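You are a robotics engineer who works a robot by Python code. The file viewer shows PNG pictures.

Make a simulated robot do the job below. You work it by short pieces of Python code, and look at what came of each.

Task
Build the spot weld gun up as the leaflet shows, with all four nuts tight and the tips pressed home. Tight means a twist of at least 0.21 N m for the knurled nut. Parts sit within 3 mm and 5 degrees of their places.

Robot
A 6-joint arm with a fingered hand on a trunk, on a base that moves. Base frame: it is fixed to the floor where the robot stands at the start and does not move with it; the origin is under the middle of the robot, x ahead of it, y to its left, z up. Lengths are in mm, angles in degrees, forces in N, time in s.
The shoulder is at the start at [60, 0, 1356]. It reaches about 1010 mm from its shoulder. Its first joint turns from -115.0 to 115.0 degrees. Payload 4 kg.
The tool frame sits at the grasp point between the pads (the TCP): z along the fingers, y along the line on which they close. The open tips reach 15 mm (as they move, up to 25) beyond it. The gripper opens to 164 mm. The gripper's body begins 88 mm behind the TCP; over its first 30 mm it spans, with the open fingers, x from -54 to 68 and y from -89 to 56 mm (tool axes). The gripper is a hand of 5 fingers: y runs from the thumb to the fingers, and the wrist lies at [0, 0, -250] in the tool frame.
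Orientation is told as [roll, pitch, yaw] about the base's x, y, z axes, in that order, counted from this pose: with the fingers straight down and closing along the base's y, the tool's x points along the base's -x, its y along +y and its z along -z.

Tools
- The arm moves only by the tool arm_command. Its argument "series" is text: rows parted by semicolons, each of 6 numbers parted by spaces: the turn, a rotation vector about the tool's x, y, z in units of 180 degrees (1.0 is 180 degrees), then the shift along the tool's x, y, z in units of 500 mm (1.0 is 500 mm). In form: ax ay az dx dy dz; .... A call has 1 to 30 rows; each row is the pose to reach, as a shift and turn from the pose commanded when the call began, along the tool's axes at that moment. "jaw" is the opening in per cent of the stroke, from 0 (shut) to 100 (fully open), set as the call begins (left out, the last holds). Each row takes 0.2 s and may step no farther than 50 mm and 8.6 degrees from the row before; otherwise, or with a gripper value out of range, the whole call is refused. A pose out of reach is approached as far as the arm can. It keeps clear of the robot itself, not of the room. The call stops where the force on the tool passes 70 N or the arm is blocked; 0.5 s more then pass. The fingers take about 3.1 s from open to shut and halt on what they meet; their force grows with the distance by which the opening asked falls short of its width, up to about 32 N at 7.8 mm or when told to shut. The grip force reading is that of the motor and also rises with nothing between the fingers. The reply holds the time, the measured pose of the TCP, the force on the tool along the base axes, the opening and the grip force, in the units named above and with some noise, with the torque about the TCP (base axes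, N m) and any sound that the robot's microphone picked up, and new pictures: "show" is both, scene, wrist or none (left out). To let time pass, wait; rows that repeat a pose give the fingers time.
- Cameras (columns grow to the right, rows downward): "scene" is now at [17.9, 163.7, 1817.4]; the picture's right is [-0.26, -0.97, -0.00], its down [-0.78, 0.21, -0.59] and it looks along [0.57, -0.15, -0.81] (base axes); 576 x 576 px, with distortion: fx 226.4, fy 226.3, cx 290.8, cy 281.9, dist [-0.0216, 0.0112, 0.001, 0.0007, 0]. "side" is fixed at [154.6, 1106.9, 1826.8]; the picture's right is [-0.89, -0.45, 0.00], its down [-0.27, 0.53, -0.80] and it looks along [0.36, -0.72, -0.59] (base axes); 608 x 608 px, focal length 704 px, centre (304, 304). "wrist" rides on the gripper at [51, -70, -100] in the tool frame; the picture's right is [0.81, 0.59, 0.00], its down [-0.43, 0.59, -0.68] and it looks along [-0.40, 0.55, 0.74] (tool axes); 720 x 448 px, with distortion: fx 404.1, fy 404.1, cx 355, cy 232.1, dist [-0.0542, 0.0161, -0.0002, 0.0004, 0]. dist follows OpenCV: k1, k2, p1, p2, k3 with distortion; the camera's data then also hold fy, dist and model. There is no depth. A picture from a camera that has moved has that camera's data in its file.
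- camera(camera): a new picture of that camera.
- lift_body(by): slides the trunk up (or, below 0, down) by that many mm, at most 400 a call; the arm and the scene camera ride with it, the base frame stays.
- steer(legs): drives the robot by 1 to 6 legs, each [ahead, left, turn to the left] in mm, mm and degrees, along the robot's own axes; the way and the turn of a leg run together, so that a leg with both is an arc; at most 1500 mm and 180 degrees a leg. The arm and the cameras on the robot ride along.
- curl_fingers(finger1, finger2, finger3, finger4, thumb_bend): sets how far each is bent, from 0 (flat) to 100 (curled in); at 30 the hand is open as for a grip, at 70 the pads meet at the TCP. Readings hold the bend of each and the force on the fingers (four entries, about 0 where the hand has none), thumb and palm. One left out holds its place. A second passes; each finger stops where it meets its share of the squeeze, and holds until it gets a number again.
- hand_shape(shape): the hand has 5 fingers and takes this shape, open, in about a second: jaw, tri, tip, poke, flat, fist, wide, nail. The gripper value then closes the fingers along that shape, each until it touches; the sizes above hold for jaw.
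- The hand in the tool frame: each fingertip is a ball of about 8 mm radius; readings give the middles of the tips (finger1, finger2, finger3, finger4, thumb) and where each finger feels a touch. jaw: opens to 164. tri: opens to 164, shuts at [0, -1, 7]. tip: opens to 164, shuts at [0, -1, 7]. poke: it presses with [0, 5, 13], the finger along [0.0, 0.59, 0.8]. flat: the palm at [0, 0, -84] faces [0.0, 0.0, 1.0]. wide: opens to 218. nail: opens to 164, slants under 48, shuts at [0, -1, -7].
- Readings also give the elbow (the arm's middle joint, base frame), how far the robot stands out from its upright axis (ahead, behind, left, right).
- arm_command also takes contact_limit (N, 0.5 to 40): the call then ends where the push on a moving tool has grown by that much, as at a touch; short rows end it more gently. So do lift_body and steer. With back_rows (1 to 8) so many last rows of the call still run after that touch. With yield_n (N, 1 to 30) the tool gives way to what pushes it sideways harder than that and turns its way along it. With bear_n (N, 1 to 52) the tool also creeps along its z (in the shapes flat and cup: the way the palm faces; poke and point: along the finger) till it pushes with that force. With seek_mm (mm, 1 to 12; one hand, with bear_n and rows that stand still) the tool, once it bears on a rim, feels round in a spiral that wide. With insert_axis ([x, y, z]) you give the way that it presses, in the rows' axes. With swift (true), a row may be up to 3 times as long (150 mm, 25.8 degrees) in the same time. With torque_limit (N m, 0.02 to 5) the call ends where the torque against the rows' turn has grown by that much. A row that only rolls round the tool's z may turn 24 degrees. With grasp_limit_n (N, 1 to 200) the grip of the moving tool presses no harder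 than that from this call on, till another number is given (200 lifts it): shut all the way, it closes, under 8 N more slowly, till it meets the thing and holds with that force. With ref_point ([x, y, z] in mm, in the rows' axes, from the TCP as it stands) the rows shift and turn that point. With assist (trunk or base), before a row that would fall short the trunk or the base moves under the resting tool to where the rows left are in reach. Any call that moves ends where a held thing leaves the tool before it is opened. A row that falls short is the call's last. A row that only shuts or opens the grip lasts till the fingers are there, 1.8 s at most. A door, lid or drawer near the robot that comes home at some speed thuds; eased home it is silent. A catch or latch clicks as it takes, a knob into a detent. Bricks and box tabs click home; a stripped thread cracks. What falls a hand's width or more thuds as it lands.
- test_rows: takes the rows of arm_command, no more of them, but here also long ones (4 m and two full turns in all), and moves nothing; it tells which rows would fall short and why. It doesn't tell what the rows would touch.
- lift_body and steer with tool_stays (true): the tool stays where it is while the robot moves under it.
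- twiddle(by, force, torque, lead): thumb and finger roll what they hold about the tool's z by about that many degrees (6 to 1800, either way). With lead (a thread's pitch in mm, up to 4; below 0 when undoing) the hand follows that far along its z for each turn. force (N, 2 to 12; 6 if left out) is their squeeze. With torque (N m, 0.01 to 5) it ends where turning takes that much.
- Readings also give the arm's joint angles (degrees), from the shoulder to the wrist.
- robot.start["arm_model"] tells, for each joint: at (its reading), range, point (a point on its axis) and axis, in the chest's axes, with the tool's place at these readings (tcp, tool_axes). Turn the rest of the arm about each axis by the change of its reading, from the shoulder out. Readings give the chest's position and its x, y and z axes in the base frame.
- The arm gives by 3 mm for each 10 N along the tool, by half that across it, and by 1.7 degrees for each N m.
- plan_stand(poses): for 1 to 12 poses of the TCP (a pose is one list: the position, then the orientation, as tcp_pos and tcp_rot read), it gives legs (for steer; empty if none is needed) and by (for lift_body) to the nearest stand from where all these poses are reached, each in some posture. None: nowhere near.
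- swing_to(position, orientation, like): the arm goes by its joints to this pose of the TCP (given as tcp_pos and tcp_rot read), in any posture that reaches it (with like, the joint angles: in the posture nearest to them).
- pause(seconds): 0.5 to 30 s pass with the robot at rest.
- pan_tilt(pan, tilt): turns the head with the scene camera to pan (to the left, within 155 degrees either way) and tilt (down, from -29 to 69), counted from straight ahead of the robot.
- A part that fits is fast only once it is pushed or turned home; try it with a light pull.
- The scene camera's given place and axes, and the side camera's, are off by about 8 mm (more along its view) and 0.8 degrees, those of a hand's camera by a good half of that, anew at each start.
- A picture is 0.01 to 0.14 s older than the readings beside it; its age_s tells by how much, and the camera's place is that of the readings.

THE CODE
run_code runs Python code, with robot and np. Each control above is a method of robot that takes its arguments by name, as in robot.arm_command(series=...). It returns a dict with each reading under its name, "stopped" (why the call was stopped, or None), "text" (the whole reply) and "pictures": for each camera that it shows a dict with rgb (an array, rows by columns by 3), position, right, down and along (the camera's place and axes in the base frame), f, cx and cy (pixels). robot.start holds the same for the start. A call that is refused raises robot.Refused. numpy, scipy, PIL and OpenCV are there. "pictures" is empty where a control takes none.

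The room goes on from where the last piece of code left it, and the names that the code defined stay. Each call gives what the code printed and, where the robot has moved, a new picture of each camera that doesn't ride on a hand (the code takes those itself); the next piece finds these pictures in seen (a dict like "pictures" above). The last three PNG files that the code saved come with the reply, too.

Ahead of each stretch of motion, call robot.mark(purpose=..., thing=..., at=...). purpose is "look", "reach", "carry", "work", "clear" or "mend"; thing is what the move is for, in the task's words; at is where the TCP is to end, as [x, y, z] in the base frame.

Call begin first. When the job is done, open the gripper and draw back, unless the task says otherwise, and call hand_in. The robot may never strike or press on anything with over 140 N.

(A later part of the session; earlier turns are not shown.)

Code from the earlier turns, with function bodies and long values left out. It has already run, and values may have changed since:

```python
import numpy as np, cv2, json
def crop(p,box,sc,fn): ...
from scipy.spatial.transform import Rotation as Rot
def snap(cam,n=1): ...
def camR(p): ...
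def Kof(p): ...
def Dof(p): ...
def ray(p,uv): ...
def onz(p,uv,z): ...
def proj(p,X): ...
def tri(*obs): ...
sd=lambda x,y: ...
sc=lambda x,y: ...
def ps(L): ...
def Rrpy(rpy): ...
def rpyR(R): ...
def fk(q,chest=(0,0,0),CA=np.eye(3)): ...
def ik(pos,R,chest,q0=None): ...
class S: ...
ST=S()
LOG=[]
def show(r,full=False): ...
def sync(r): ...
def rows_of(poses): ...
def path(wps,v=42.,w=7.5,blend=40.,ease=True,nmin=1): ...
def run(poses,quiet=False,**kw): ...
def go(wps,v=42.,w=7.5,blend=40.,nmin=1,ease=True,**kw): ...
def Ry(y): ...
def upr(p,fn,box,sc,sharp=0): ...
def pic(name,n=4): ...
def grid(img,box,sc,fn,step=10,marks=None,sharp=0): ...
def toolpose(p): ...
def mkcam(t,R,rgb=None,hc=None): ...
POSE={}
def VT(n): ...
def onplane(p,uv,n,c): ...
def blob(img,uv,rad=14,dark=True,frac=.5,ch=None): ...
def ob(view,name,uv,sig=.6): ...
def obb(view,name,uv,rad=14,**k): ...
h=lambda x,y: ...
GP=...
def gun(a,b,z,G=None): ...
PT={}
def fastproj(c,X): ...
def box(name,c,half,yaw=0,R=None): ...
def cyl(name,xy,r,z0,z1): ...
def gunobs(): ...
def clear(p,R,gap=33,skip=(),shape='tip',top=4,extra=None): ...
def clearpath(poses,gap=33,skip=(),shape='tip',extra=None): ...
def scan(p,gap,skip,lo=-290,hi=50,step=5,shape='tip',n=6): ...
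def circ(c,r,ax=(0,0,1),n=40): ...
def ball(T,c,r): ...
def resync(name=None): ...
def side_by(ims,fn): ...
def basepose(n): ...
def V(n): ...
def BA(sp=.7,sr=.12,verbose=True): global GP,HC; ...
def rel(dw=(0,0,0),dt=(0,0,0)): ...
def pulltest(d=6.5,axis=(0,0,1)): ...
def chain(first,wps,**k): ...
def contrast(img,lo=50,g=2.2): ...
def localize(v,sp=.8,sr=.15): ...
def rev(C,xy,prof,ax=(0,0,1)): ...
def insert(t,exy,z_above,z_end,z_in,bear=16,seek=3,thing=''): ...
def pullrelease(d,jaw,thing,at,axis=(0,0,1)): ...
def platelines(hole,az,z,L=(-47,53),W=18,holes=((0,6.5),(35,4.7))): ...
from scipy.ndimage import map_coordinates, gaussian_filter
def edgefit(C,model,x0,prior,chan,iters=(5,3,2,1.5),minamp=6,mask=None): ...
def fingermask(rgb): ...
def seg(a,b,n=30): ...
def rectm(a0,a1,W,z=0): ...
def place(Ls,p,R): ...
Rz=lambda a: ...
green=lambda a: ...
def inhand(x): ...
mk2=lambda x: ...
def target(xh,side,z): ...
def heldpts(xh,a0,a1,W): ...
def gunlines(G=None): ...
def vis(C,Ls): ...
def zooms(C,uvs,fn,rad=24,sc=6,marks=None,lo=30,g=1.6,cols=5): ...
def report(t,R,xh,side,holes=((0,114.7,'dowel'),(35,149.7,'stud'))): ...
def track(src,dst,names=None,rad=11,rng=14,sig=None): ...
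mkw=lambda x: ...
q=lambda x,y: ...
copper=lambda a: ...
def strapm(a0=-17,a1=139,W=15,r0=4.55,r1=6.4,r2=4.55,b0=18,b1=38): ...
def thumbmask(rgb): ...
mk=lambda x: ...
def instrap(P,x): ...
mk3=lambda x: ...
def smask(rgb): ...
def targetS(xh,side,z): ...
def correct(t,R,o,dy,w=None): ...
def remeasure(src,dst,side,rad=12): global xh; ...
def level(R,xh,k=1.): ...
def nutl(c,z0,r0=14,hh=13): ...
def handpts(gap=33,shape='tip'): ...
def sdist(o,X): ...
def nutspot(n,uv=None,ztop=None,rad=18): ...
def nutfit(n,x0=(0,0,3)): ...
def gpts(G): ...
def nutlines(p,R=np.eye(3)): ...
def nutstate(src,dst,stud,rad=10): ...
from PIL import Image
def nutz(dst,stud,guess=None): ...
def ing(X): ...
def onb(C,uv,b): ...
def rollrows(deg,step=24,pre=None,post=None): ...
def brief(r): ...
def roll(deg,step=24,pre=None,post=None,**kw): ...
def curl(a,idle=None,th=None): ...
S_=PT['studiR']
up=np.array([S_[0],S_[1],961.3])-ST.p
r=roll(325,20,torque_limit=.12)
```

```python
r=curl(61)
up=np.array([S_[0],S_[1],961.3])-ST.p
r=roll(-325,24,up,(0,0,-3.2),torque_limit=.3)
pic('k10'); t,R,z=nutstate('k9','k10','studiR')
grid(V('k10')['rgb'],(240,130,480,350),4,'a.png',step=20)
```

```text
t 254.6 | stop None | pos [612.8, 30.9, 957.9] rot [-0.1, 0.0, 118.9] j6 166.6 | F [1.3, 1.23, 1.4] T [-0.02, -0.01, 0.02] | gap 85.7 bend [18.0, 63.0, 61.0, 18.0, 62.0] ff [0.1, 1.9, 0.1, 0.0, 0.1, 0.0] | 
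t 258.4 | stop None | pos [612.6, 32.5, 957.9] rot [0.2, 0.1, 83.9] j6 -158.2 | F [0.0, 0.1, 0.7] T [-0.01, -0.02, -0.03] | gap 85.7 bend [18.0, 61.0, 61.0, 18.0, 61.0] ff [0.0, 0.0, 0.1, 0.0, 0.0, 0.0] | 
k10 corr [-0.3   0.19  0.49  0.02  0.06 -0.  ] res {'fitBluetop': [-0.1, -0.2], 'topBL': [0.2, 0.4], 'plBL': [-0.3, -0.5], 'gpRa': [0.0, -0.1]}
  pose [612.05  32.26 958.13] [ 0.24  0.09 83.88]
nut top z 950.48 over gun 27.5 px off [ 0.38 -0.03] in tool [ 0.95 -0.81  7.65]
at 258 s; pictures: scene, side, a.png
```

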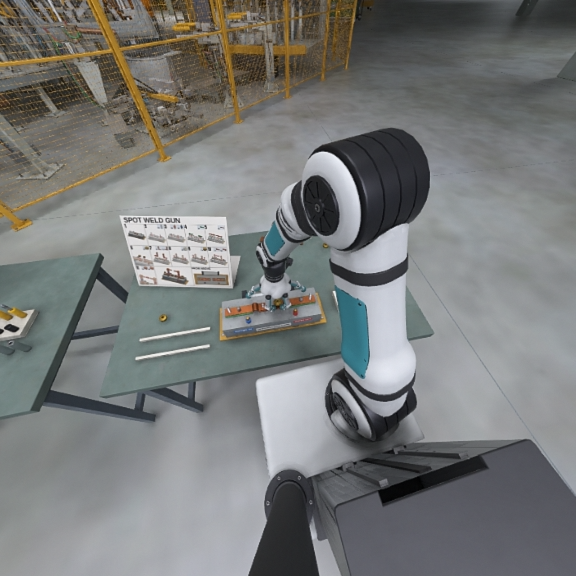

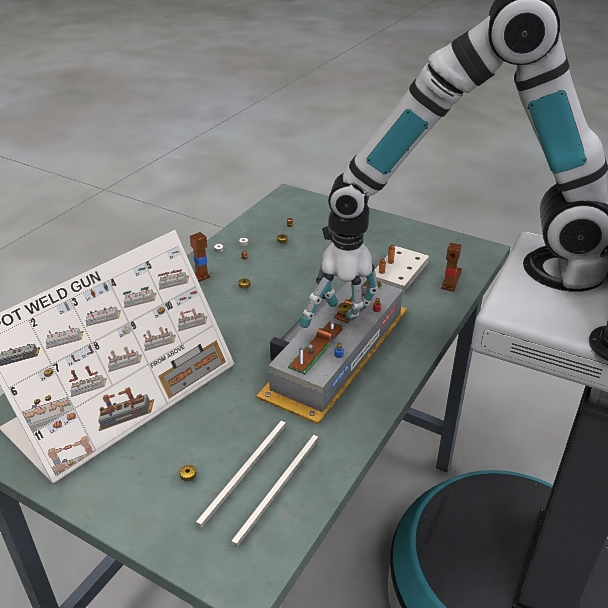

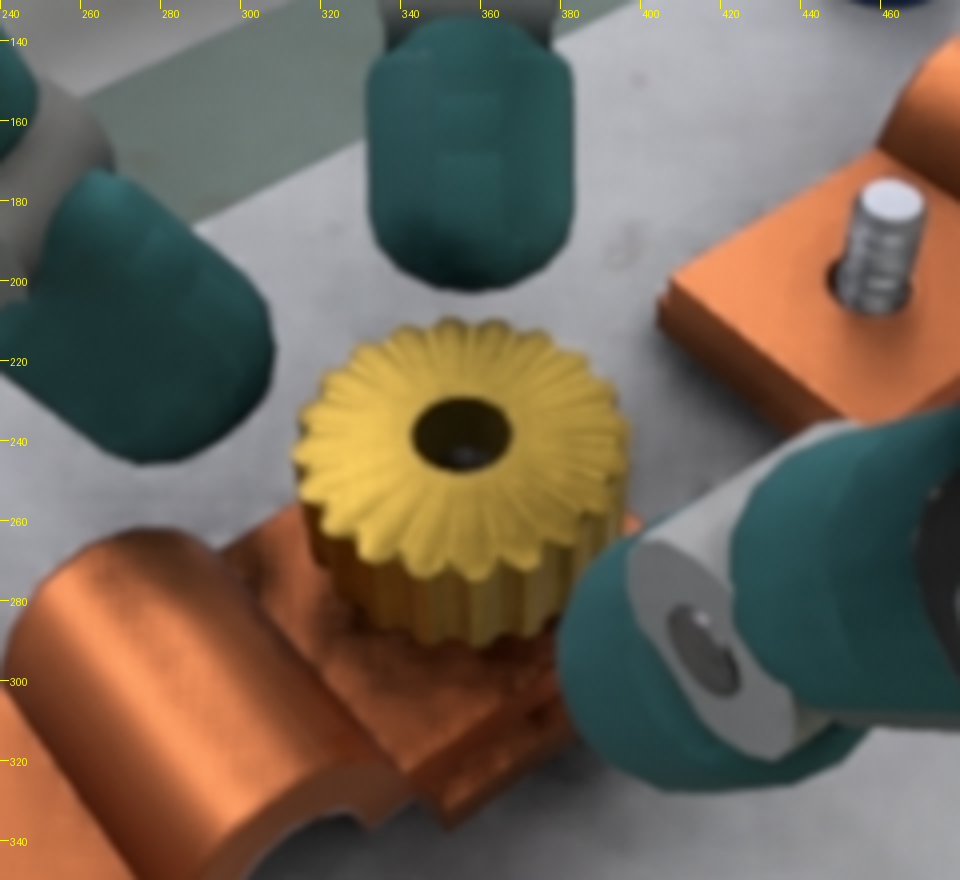

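```python
KN=[10]
def stroke(S_,stud,zw,zr,deg=325,grip=67,opn=61,tl=.12,back=True):
    prev='k%d'%KN[0]; ST.p=POSE[prev][0].copy()
    curl(grip)
    d=np.array([S_[0],S_[1],zw])-ST.p
    r=roll(deg,20,pre=d if np.linalg.norm(d)>.9 else None,torque_limit=tl)
    if r['stopped'] or not back: return r
    curl(opn); up=np.array([S_[0],S_[1],zr])-ST.p
    r=roll(-deg,24,up,(0,0,zw-zr),torque_limit=.3)
    KN[0]+=1; n='k%d'%KN[0]; pic(n); nutstate(prev,n,stud); return r
r=stroke(S_,'studiR',958.6,961.3)
if not r['stopped']: r=stroke(S_,'studiR',958.4,961.3)
grid(V('k%d'%KN[0])['rgb'],(240,130,480,350),4,'a.png',step=20)
```

```text
t 259.7 | stop None | pos [611.9, 32.2, 958.8] rot [0.1, 0.0, 83.6] j6 -157.9 | F [0.72, -0.09, 0.35] T [-0.01, -0.05, -0.04] | gap 86.5 bend [18.0, 63.0, 64.0, 18.0, 66.0] ff [0.0, 0.7, 0.1, 0.1, 3.1, 0.1] | 
t 264.0 | stop None | pos [614.7, 32.4, 959.0] rot [-0.2, -0.2, 118.2] j6 166.6 | F [2.1, 3.4, 0.4] T [0.02, 0.0, 0.06] | gap 86.9 bend [18.0, 62.0, 63.0, 18.0, 67.0] ff [0.0, 6.5, 2.3, 0.0, 6.6, 0.1] | 
t 265.3 | stop None | pos [613.5, 32.0, 959.3] rot [0.0, -0.2, 118.6] j6 166.4 | F [0.54, 1.39, 0.8] T [-0.02, 0.01, -0.05] | gap 85.6 bend [18.0, 63.0, 62.0, 18.0, 61.0] ff [0.0, 0.8, 0.1, 0.0, 0.0, 0.0] | 
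t 269.3 | stop None | pos [613.8, 31.2, 957.8] rot [0.1, -0.2, 83.9] j6 -158.9 | F [-0.8, 0.4, -0.3] T [0.01, -0.02, 0.02] | gap 85.6 bend [18.0, 61.0, 61.0, 18.0, 61.0] ff [0.0, 0.0, 0.0, 0.1, 0.0, 0.0] | 
k11 corr [ 0.52 -0.2   0.04  0.01  0.06  0.02] res {'fitBluetop': [-0.1, -0.3], 'topBL': [0.3, 0.4], 'plBL': [-0.5, -0.4], 'gpRa': [0.1, 0.2]}
  pose [613.64  30.56 957.65] [ 0.16 -0.16 83.9 ]
nut top z 954.75 over gun 31.77 px off [ 1.89 -0.11] in tool [-0.56  0.98  2.9 ]
t 270.5 | stop None | pos [614.7, 30.3, 958.6] rot [-0.1, -0.1, 83.7] j6 -158.7 | F [0.4, -0.37, 0.36] T [-0.01, -0.03, 0.01] | gap 86.7 bend [18.0, 64.0, 63.0, 18.0, 67.0] ff [0.0, 0.7, 1.0, 0.1, 2.9, 0.1] | 
t 274.7 | stop None | pos [615.0, 33.3, 959.6] rot [-0.3, 0.0, 118.6] j6 166.7 | F [4.2, 3.9, 0.6] T [0.0, -0.04, 0.03] | gap 86.9 bend [18.0, 63.0, 62.0, 18.0, 67.0] ff [0.1, 1.3, 1.2, 0.0, 7.0, 0.0] | 
t 275.9 | stop None | pos [613.3, 31.5, 960.1] rot [0.0, 0.1, 118.8] j6 166.9 | F [1.24, 1.15, 0.53] T [-0.03, 0.01, 0.0] | gap 85.6 bend [18.0, 62.0, 61.0, 18.0, 61.0] ff [0.1, 0.8, 0.1, 0.0, 0.0, 0.1] | 
t 279.7 | stop None | pos [613.5, 31.3, 959.6] rot [0.0, -0.1, 83.5] j6 -158.0 | F [-1.1, 0.3, 0.0] T [-0.03, -0.02, -0.01] | gap 85.6 bend [18.0, 61.0, 61.0, 18.0, 61.0] ff [0.1, 0.1, 0.0, 0.1, 0.0, 0.1] | 
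k12 corr [-0.52 -0.24  0.21  0.02  0.07  0.09] res {'fitBluetop': [-0.3, -0.2], 'topBL': [0.3, 0.3], 'plBL': [-0.6, -0.5], 'gpRa': [0.1, 0.1]}
  pose [612.32  31.04 959.56] [ 0.07 -0.   83.57]
nut top z 955.31 over gun 32.33 px off [ 1.81 -0.06] in tool [-0.22 -0.39  4.25]
at 280 s; pictures: scene, side, a.png
```

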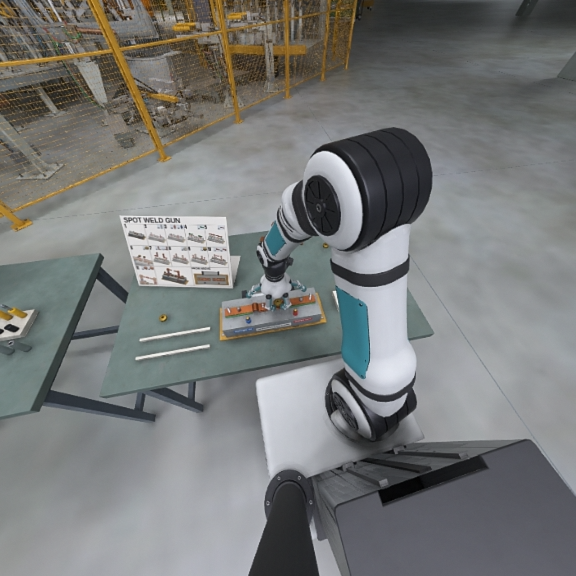

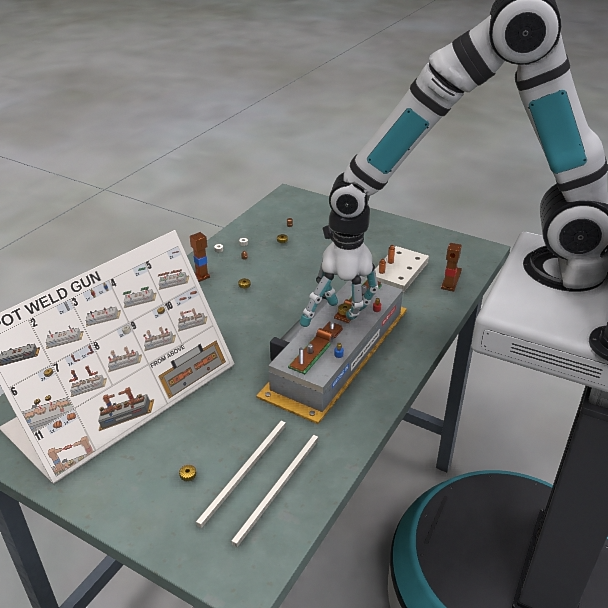

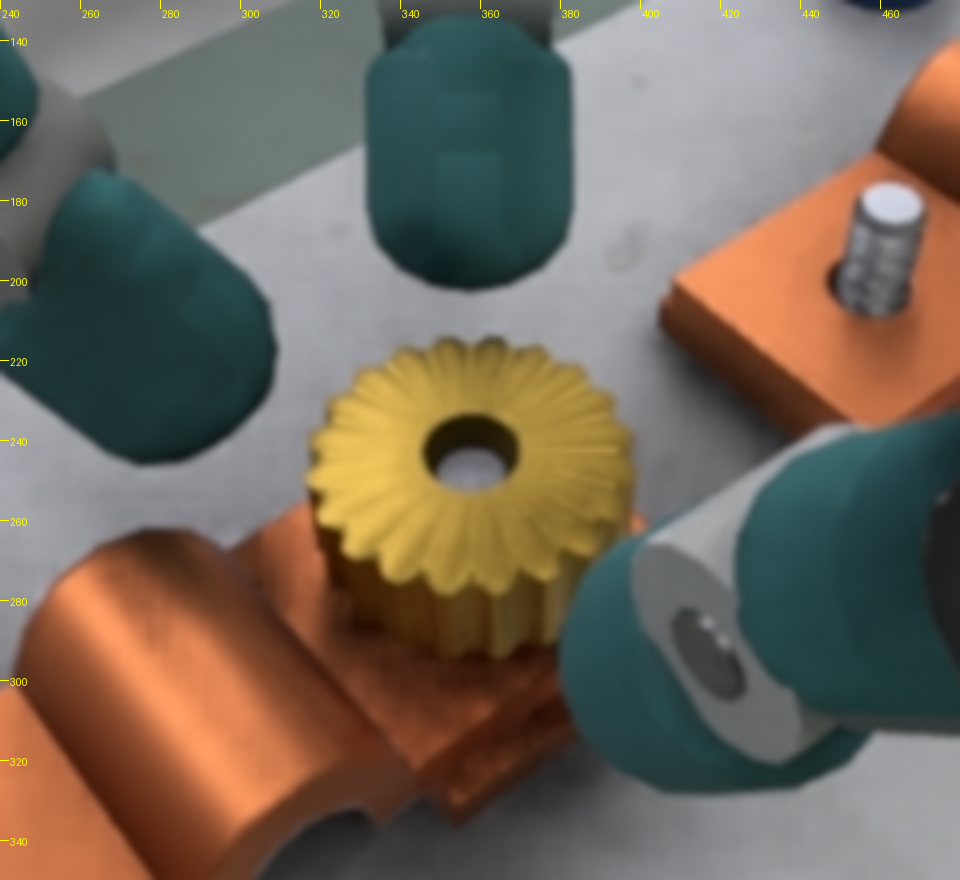

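```python
def holec(img,uv,rad=17):
    sc=6;x0,y0=int(uv[0]-rad),int(uv[1]-rad)
    a=np.array(Image.fromarray(img).crop((x0,y0,x0+2*rad,y0+2*rad)).resize((2*rad*sc,)*2,Image.BICUBIC)).astype(float)
    g=a[...,0]-a[...,2]; hi=np.median(np.r_[g[0],g[-1],g[:,0],g[:,-1]]); lo=np.percentile(g,8)
    m=(g<(lo+hi)/2).astype(np.uint8); n,l,st,ce=cv2.connectedComponentsWithStats(m); k=1+st[1:,4].argmax()
    cs=max(cv2.findContours((l==k).astype(np.uint8),cv2.RETR_EXTERNAL,cv2.CHAIN_APPROX_NONE)[0],key=len); (ex,ey),(A,B),an=cv2.fitEllipse(cs)
    return np.array([x0+(ex+.5)/sc,y0+(ey+.5)/sc]),(round(A/sc,1),round(B/sc,1))
def nutz(dst,stud,guess):
    t,R=POSE.get(dst) or basepose(dst); C=V(dst); S_=PT[stud]
    c,s=holec(C['rgb'],fastproj(C,np.array([[S_[0],S_[1],guess]]))[0]); c,s=holec(C['rgb'],c)
    zs=np.arange(guess-10,guess+10,.05); U=fastproj(C,np.array([[S_[0],S_[1],z] for z in zs])); i=np.linalg.norm(U-c,axis=1).argmin()
    print(dst,'nut top z',zs[i].round(2),'over gun',(zs[i]-GP['z']).round(2),'px off',(c-U[i]),'size',s,'in tool',R.T@(np.array([S_[0],S_[1],zs[i]])-t)); return zs[i]
def nutstate(src,dst,stud,rad=10,guess=None):
    track(src,dst,rad=rad); t,R=localize(dst); return t,R,nutz(dst,stud,guess or t[2]-8)
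for n in ['k7','k9','k10','k11','k12']: nutz(n,'studiR',950)
```

```text
k7 nut top z 952.9 over gun 29.92 px off [-0.1  -0.04] size (19.1, 24.2) in tool [-1.38 -1.01  2.88]
k9 nut top z 950.95 over gun 27.97 px off [ 0.19 -0.04] size (18.9, 23.8) in tool [-0.32  0.72  8.06]
k10 nut top z 949.95 over gun 26.97 px off [0.12 0.01] size (18.8, 24.3) in tool [ 0.94 -0.81  8.18]
k11 nut top z 948.75 over gun 25.77 px off [ 0.03 -0.05] size (18.8, 23.4) in tool [-0.54  0.96  8.9 ]
k12 nut top z 947.45 over gun 24.47 px off [ 0.08 -0.04] size (18.9, 22.6) in tool [-0.22 -0.4  12.11]
at 280 s; pictures: none, as the robot has not moved
```

```python
ST.p=POSE['k12'][0].copy()
curl(67)
d=np.array([S_[0],S_[1],958.0])-ST.p
r=roll(325,14,pre=d,torque_limit=.1); print(r['text'])
pic('k13'); grid(V('k13')['rgb'],(0,0,720,448),2,'a.png',step=40,marks=vis(V('k13'),gunlines()))
```

```text
t 281.0 | stop None | pos [613.8, 31.2, 960.0] rot [-0.2, 0.0, 83.3] j6 -157.8 | F [0.34, 0.27, 0.2] T [0.01, -0.04, 0.01] | gap 86.3 bend [18.0, 64.0, 64.0, 18.0, 66.0] ff [0.0, 0.5, 0.1, 0.0, 2.6, 0.0] | 
t 285.8 | stop stopped in row 20: the torque grew by the amount asked; the commanded pose is now the measured one | pos [612.6, 32.5, 961.9] rot [-0.2, -0.1, -158.9] j6 84.1 | F [-0.5, -1.2, 2.0] T [-0.01, 0.01, 0.02] | gap 87.1 bend [18.0, 63.0, 63.0, 18.0, 67.0] ff [0.0, 2.4, 2.1, 0.0, 3.2, 0.1] | 
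t: 285.8
tcp_pos: [612.6, 32.5, 961.9]
tcp_rot: [-0.2, -0.1, -158.9]
ft_force: [-0.5, -1.2, 2.0]
torque: [-0.01, 0.01, 0.02]
finger_gap: 87.1
gripper_force: 4.1
shape: fingers
bend: [18.0, 63.0, 63.0, 18.0, 67.0]
finger forces: [0.0, 2.4, 2.1, 0.0, 3.2, 0.1]
fingertips: [[99.7, -31.7, -1.2], [13.6, 17.2, 8.8], [-10.9, 16.1, 9.6], [-100.2, -31.8, -1.6], [-0.4, -12.5, 5.1]]
touch: [-, [9.1, 12.2, 11.9], [-7.9, 10.7, 11.7], -, [2.9, -11.5, 13.0]]
joint angles: [-15.5, 18.2, 0.0, 128.4, 0.4, 33.5, 84.1]
elbow: [367.2, -38.6, 1526.3]
joints allow a turn about the tool's z of: [90.0, -250.0]
trunk travel left (down, up): [-733.0, 257.0]
robot x, y, heading: [161.5, -77.5, 0.0]
stands out: [542.0, 343.0, 318.0, 319.0]
chest position: [166.0, -75.5, 1204.0]
chest axes: [[1.0, 0.0001, -0.0009], [-0.0001, 1.0, -0.0011], [0.0009, 0.0011, 1.0]]
head pan, tilt: [-14.9, 53.9]
stopped in row 20: the torque grew by the amount asked; the commanded pose is now the measured one
at 286 s; pictures: scene, side, a.png
```

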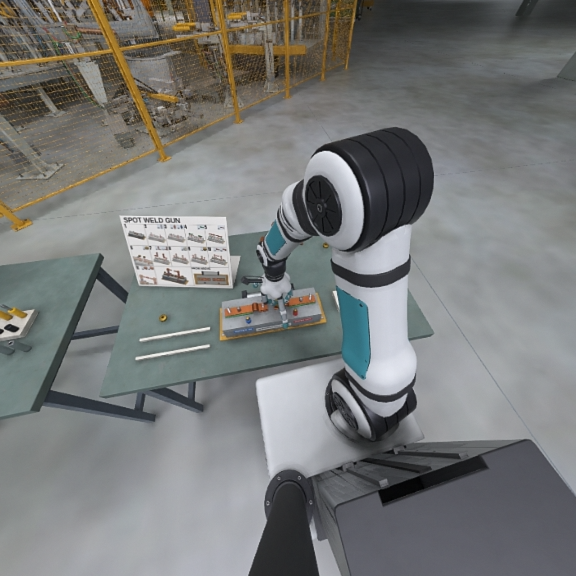

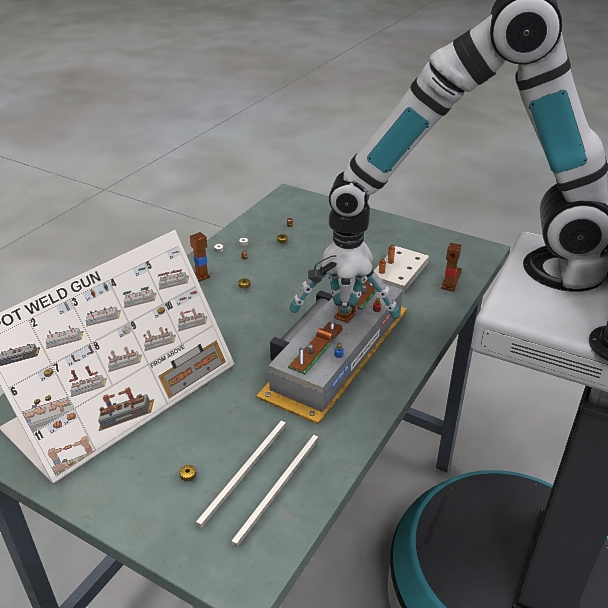

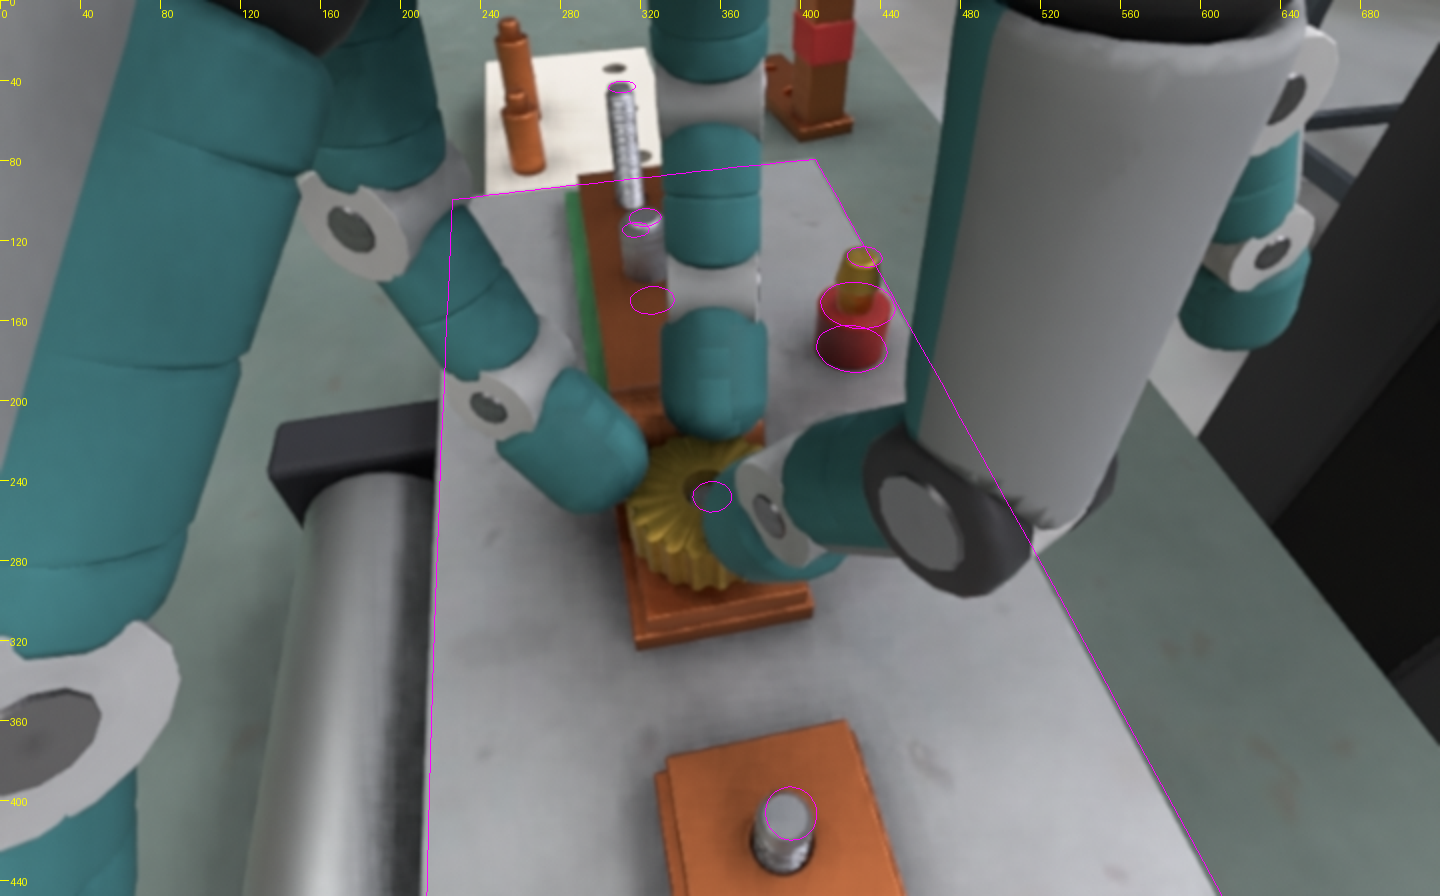

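```python
C=V('k13')
for nm,uv,rad in [('fitRedtop',(431,129),11),('studiL',(394,408),16),('studR',(310,44),7)]:
    print(nm,fastproj(C,PT[nm][None])[0])
def roll2(deg,step=24,pre=None,post=None,npost=2,**kw):
    s,p,R=rollrows(deg,step,pre,None)
    d0=np.zeros(3) if pre is None else ST.R.T@np.array(pre,float)
    if post is not None:
        for k in range(1,npost+1):
            d=d0+ST.R.T@np.array(post,float)*k/npost; s+=';0 0 %.6f %.6f %.6f %.6f'%(deg/180,*(d/500))
        p=ST.p+ST.R@d
    r=robot.arm_command(series=s,**kw); LOG.append(r)
    if r['stopped'] is None: ST.p,ST.R,ST.r=p,R,r
    else: sync(r)
    brief(r); return r
r=curl(61); ST.p=(ST.p+np.array(r['tcp_pos']))/2
dxy=np.array([S_[0],S_[1],953.3])-ST.p
r=roll2(-104,24,None,dxy,grasp_limit_n=20)
pic('k14'); grid(V('k14')['rgb'],(0,0,720,448),2,'a.png',step=40,marks=vis(V('k14'),gunlines()))
```

```text
fitRedtop [432.56 127.73]
studiL [395.68 406.23]
studR [311.01  43.24]
t 287.0 | stop None | pos [611.6, 32.8, 960.0] rot [-0.2, -0.1, -159.0] j6 84.3 | F [-0.03, -0.1, 0.3] T [-0.01, 0.02, -0.04] | gap 85.4 bend [18.0, 61.0, 61.0, 18.0, 61.0] ff [0.1, 0.1, 0.5, 0.0, 0.0, 0.1] | 
t 289.1 | stop None | pos [611.7, 30.9, 953.6] rot [0.0, 0.3, -54.8] j6 -20.3 | F [0.5, 0.1, -0.2] T [-0.02, 0.02, 0.03] | gap 85.4 bend [18.0, 61.0, 61.0, 18.0, 61.0] ff [0.0, 0.0, 0.0, 0.0, 0.0, 0.0] |
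at 289 s; pictures: scene, side, a.png
```

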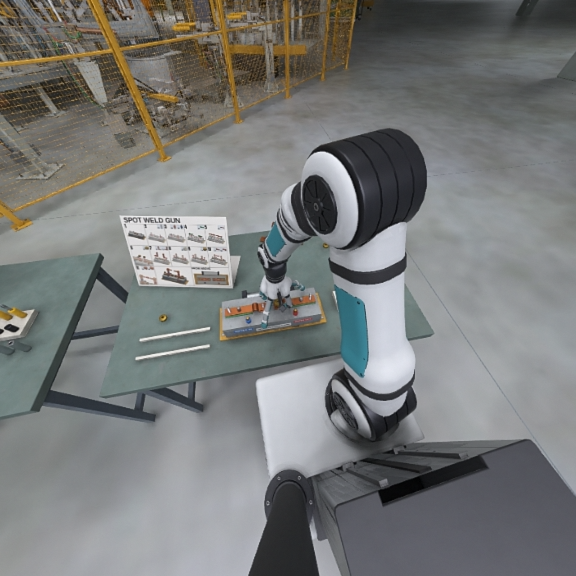

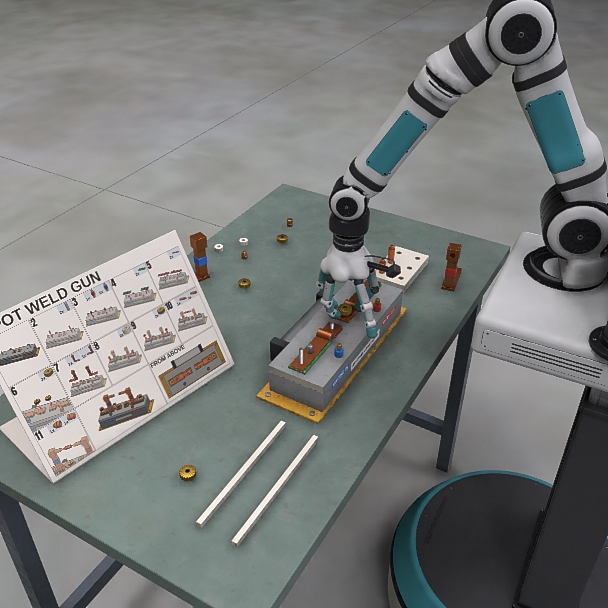

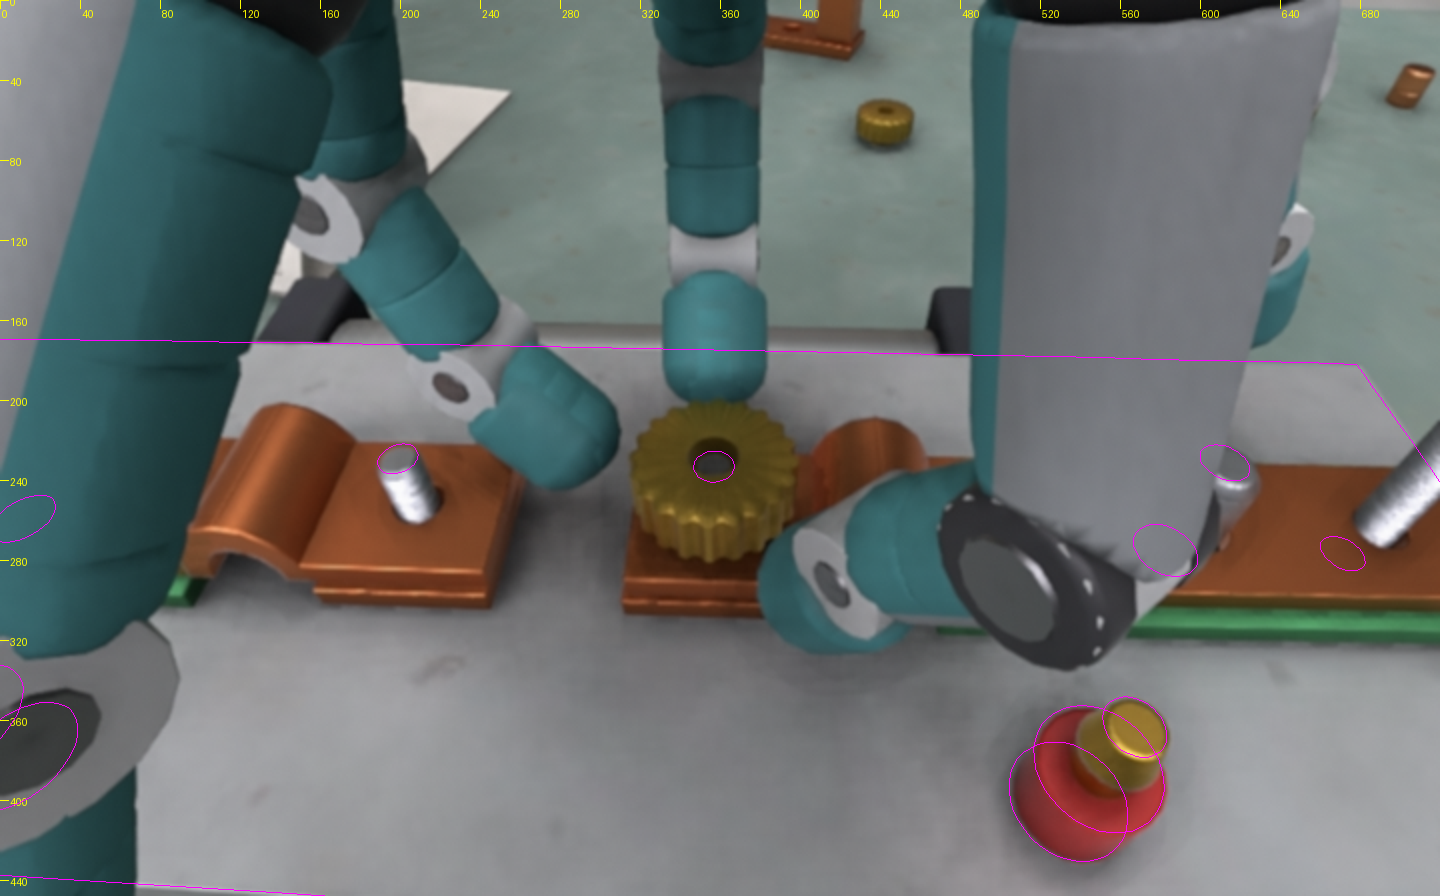

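```python
nutz('k14','studiR',947)
r=curl(70); print(r['fingertips'],r.get('touch'),r['gripper_force'])
def slowroll(deg,per,hold=2,**kw):
    a=[0]*hold+list(np.arange(per,deg+1e-6,per))[:30-hold]
    r=robot.arm_command(series=';'.join('0 0 %.6f 0 0 0'%(x/180) for x in a),**kw); LOG.append(r)
    if r['stopped'] is None: ST.R=ST.R@Rot.from_rotvec([0,0,np.radians(a[-1])]).as_matrix(); ST.r=r
    else: sync(r)
    brief(r); return r
r=slowroll(42,1.5,torque_limit=.22); print(r['text'])
```

```text
k14 nut top z 946.2 over gun 23.22 px off [ 0.48 -0.02] size (14.8, 21.2) in tool [-0.78  0.75  6.66]
t 290.3 | stop None | pos [610.8, 30.6, 955.5] rot [-0.1, 0.3, -54.9] j6 -20.2 | F [-1.1, -0.77, 2.65] T [-0.02, 0.04, -0.05] | gap 87.4 bend [18.0, 62.0, 61.0, 18.0, 70.0] ff [0.1, 4.2, 3.7, 0.0, 12.5, 0.0] | 
[[99.7, -31.7, -1.2], [12.1, 17.6, 10.4], [-14.2, 18.1, 12.6], [-100.2, -31.8, -1.6], [0.1, -14.5, 11.0]] [None, [8.7, 11.8, 10.5], [-8.8, 14.8, 11.5], None, [-1.3, -9.9, 10.8]] 10.7
t 298.2 | stop stopped in row 23: the torque grew by the amount asked; the commanded pose is now the measured one | pos [606.4, 27.3, 951.7] rot [-0.4, 0.2, -84.8] j6 9.7 | F [-5.1, -2.2, 2.6] T [0.09, -0.05, 0.15] | gap 87.7 bend [18.0, 60.0, 60.0, 18.0, 70.0] ff [0.0, 9.9, 6.1, 0.1, 16.2, 0.0] | 
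t: 298.2
tcp_pos: [606.4, 27.3, 951.7]
tcp_rot: [-0.4, 0.2, -84.8]
ft_force: [-5.1, -2.2, 2.6]
torque: [0.09, -0.05, 0.15]
finger_gap: 87.7
gripper_force: 16.5
shape: fingers
bend: [18.0, 60.0, 60.0, 18.0, 70.0]
finger forces: [0.0, 9.9, 6.1, 0.1, 16.2, 0.0]
fingertips: [[99.7, -31.7, -1.2], [19.3, 14.9, 12.6], [-9.4, 23.0, 12.2], [-100.2, -31.8, -1.6], [-0.1, -10.9, 7.8]]
touch: [-, [14.6, 13.8, 13.7], [-5.9, 17.3, 12.2], -, [2.3, -6.5, 8.3]]
joint angles: [-15.2, 18.9, 0.0, 129.3, 0.4, 32.2, 9.7]
elbow: [370.8, -37.9, 1528.4]
joints allow a turn about the tool's z of: [160.0, -180.0]
trunk travel left (down, up): [-733.0, 257.0]
robot x, y, heading: [161.5, -77.4, 0.0]
stands out: [501.0, 343.0, 318.0, 319.0]
chest position: [165.3, -76.9, 1205.0]
chest axes: [[1.0, 0.0002, -0.0004], [-0.0002, 1.0, -0.001], [0.0004, 0.001, 1.0]]
head pan, tilt: [-14.9, 53.9]
stopped in row 23: the torque grew by the amount asked; the commanded pose is now the measured one
at 298 s; pictures: scene, side
```

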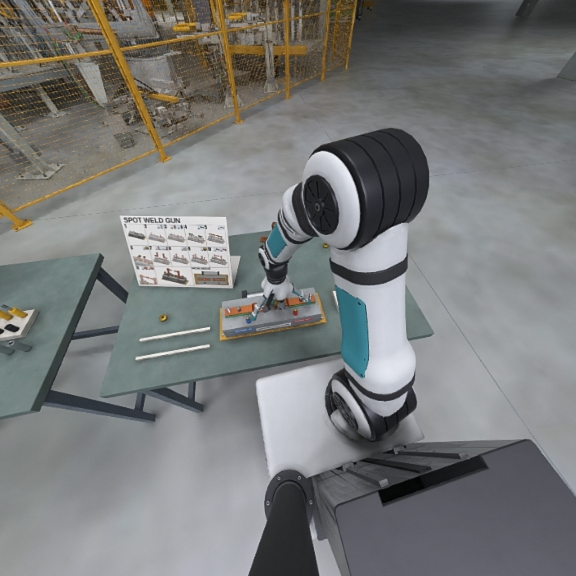

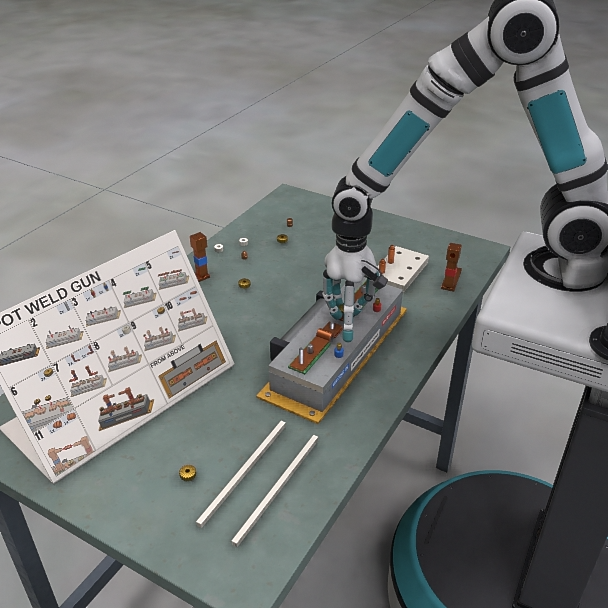

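```python
pic('k15'); grid(V('k15')['rgb'],(0,0,720,448),2,'a.png',step=40,marks=vis(V('k15'),gunlines()))
grid(V('k15')['rgb'],(240,130,480,350),4,'b.png',step=20)
```

```text
at 298 s; pictures: a.png, b.png
```

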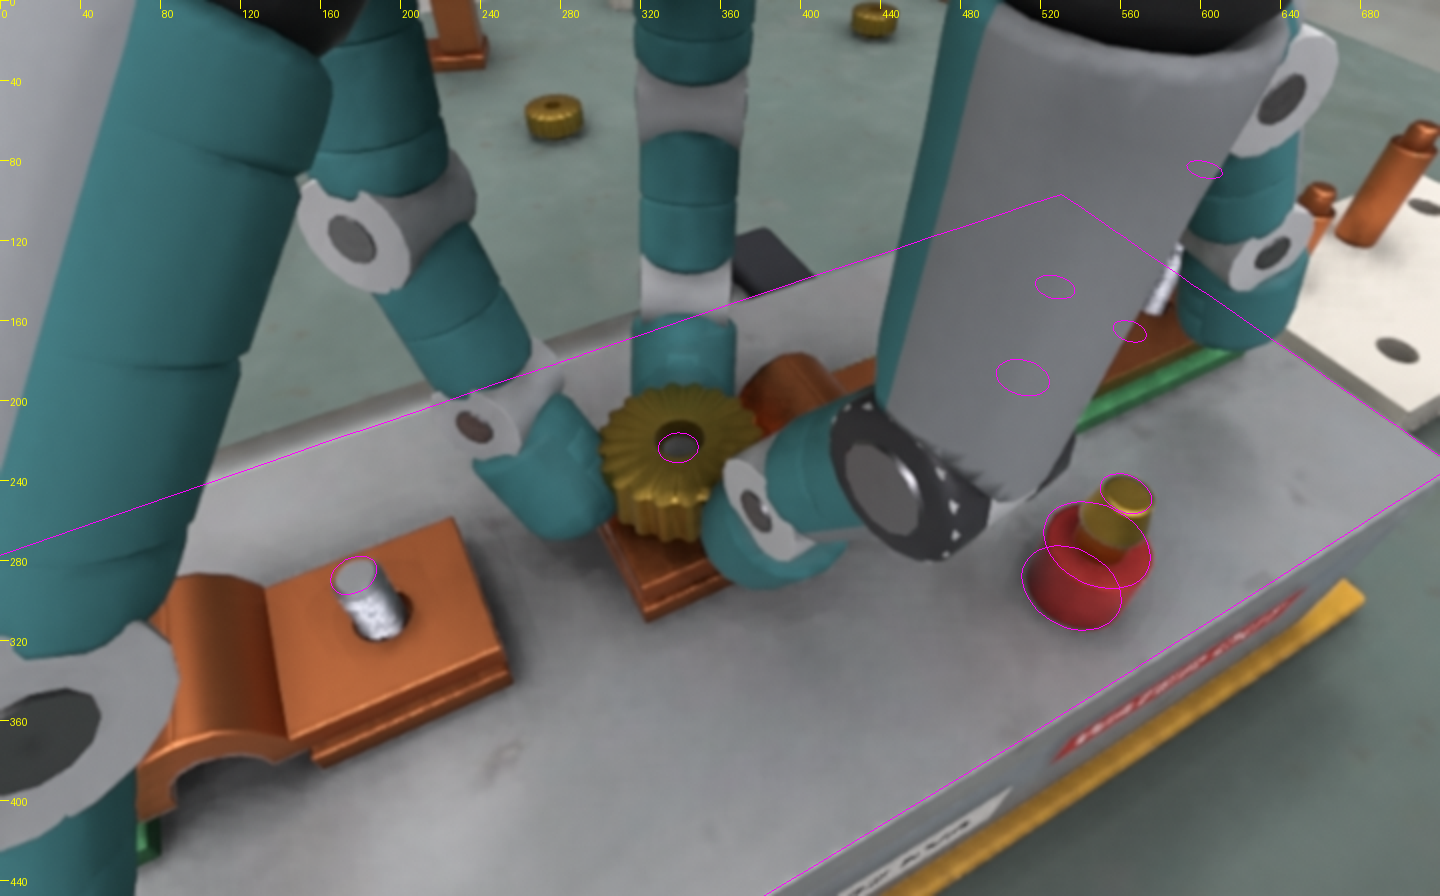

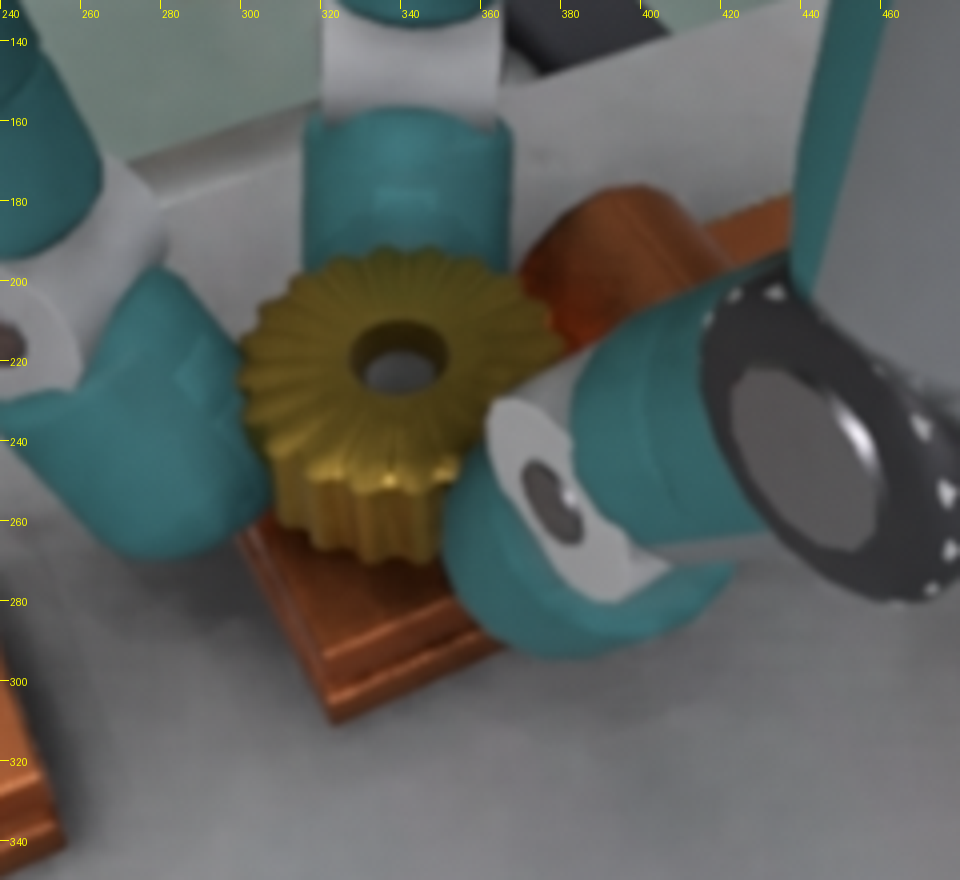

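```python
def nutring(n,stud,z,rr=(13.2,13.6,14.0,14.4),centre=None):
    C=V(n); S_=PT[stud] if centre is None else centre; th=np.radians(np.arange(0,360,1.0)); G=C['rgb'].astype(float)
    out=[]
    for r_ in np.arange(2,17,.2):
        u=fastproj(C,np.c_[S_[0]+r_*np.cos(th),S_[1]+r_*np.sin(th),np.full(len(th),z)])
        out.append(np.stack([map_coordinates(G[...,c],[u[:,1]-.5,u[:,0]-.5],order=1) for c in range(3)],-1))
    return np.array(out)
def nutcentre(n,stud,z):
    C=V(n); S_=PT[stud]; c,s=holec(C['rgb'],fastproj(C,np.array([[S_[0],S_[1],z]]))[0]); c,s=holec(C['rgb'],c); return onz(C,c,z)
ims=[]
for n,z in [('k12',947.45),('k14',946.8),('k15',946.8)]:
    ce=nutcentre(n,'studiR',z); print(n,ce); ims.append(nutring(n,'studiR',z,centre=ce))
Image.fromarray(np.clip(np.concatenate(ims)*1.3,0,255).astype(np.uint8)).resize((1440,900),Image.BICUBIC).save('a.png')
```

```text
k12 [612.73  31.25 947.45]
k14 [612.22  31.05 946.8 ]
k15 [611.88  31.14 946.8 ]
at 298 s; pictures: a.png
```

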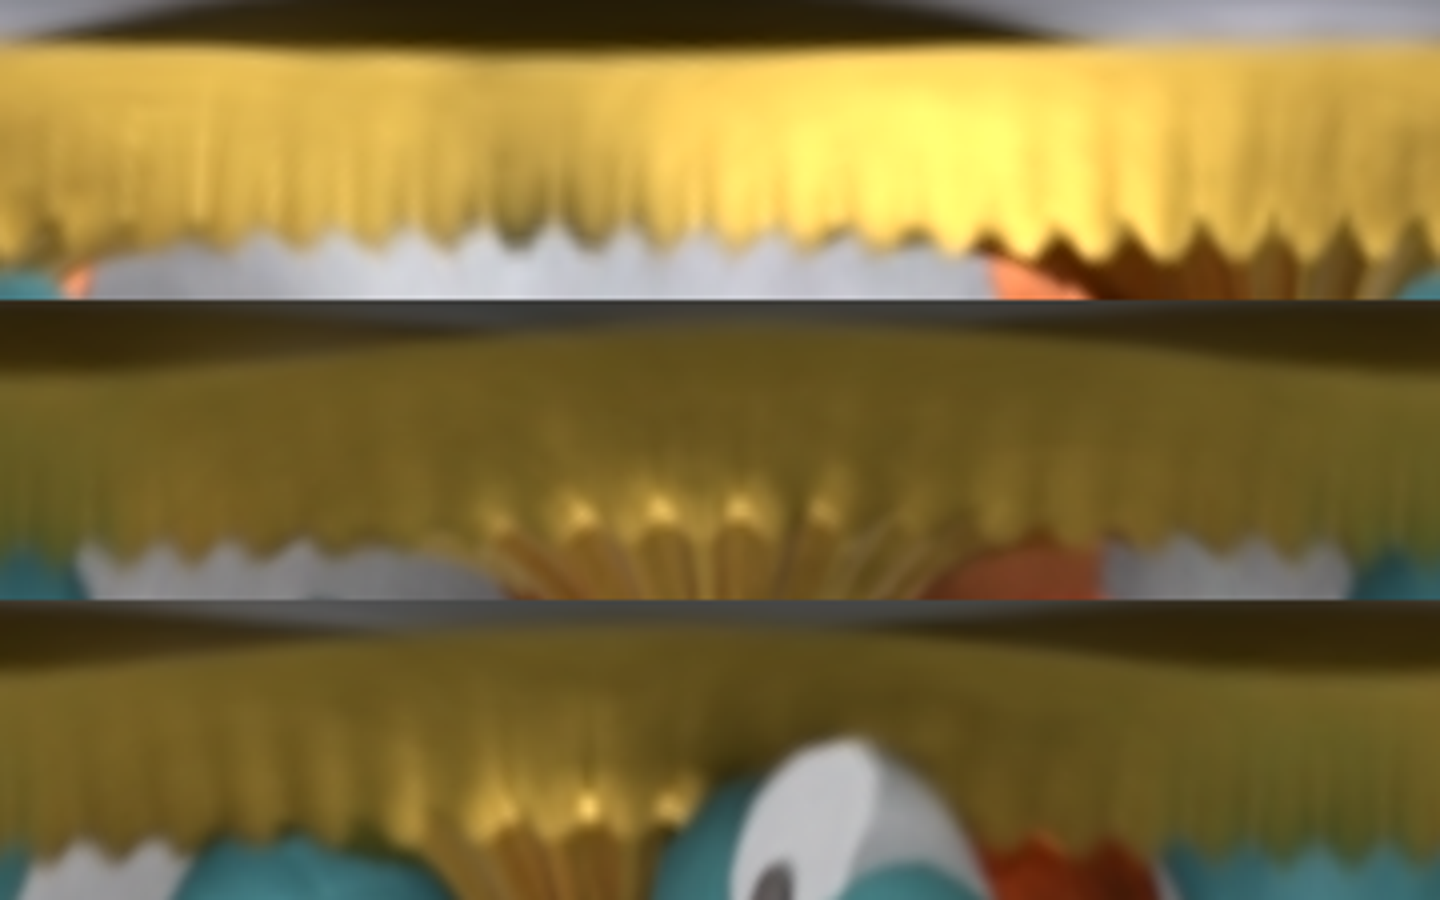

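```python
robot.mark(purpose='work',thing='knurled nut',at=[S_[0],S_[1],952.3])
r=curl(60)
ST.p=np.array(r['tcp_pos'],float); ST.R=Rrpy(r['tcp_rot'])
r=go([(np.array([S_[0],S_[1],952.6]),Ry(-57))],v=6,w=8,quiet=True); brief(r)
pic('k16'); grid(V('k16')['rgb'],(0,0,720,448),2,'a.png',step=40,marks=vis(V('k16'),gunlines())); print(r['fingertips'])
```

```text
t 299.4 | stop None | pos [608.4, 29.1, 951.5] rot [-0.6, 0.0, -85.1] j6 10.3 | F [-0.74, -0.11, 0.88] T [0.0, -0.03, 0.0] | gap 85.6 bend [18.0, 57.0, 55.0, 18.0, 59.0] ff [0.1, 0.0, 0.0, 0.0, 0.1, 0.0] | 
t 300.8 | stop None | pos [614.1, 31.3, 953.6] rot [0.0, 0.3, -56.7] j6 -18.5 | F [0.4, -0.5, 0.3] T [0.02, -0.01, 0.0] | gap 85.6 bend [18.0, 60.0, 60.0, 18.0, 60.0] ff [0.0, 0.0, 0.0, 0.0, 0.0, 0.0] | 
[[99.7, -31.7, -1.2], [16.2, 23.1, 7.6], [-16.7, 22.8, 6.6], [-100.2, -31.8, -1.6], [-0.2, -29.1, 7.6]]
at 301 s; pictures: scene, side, a.png
```

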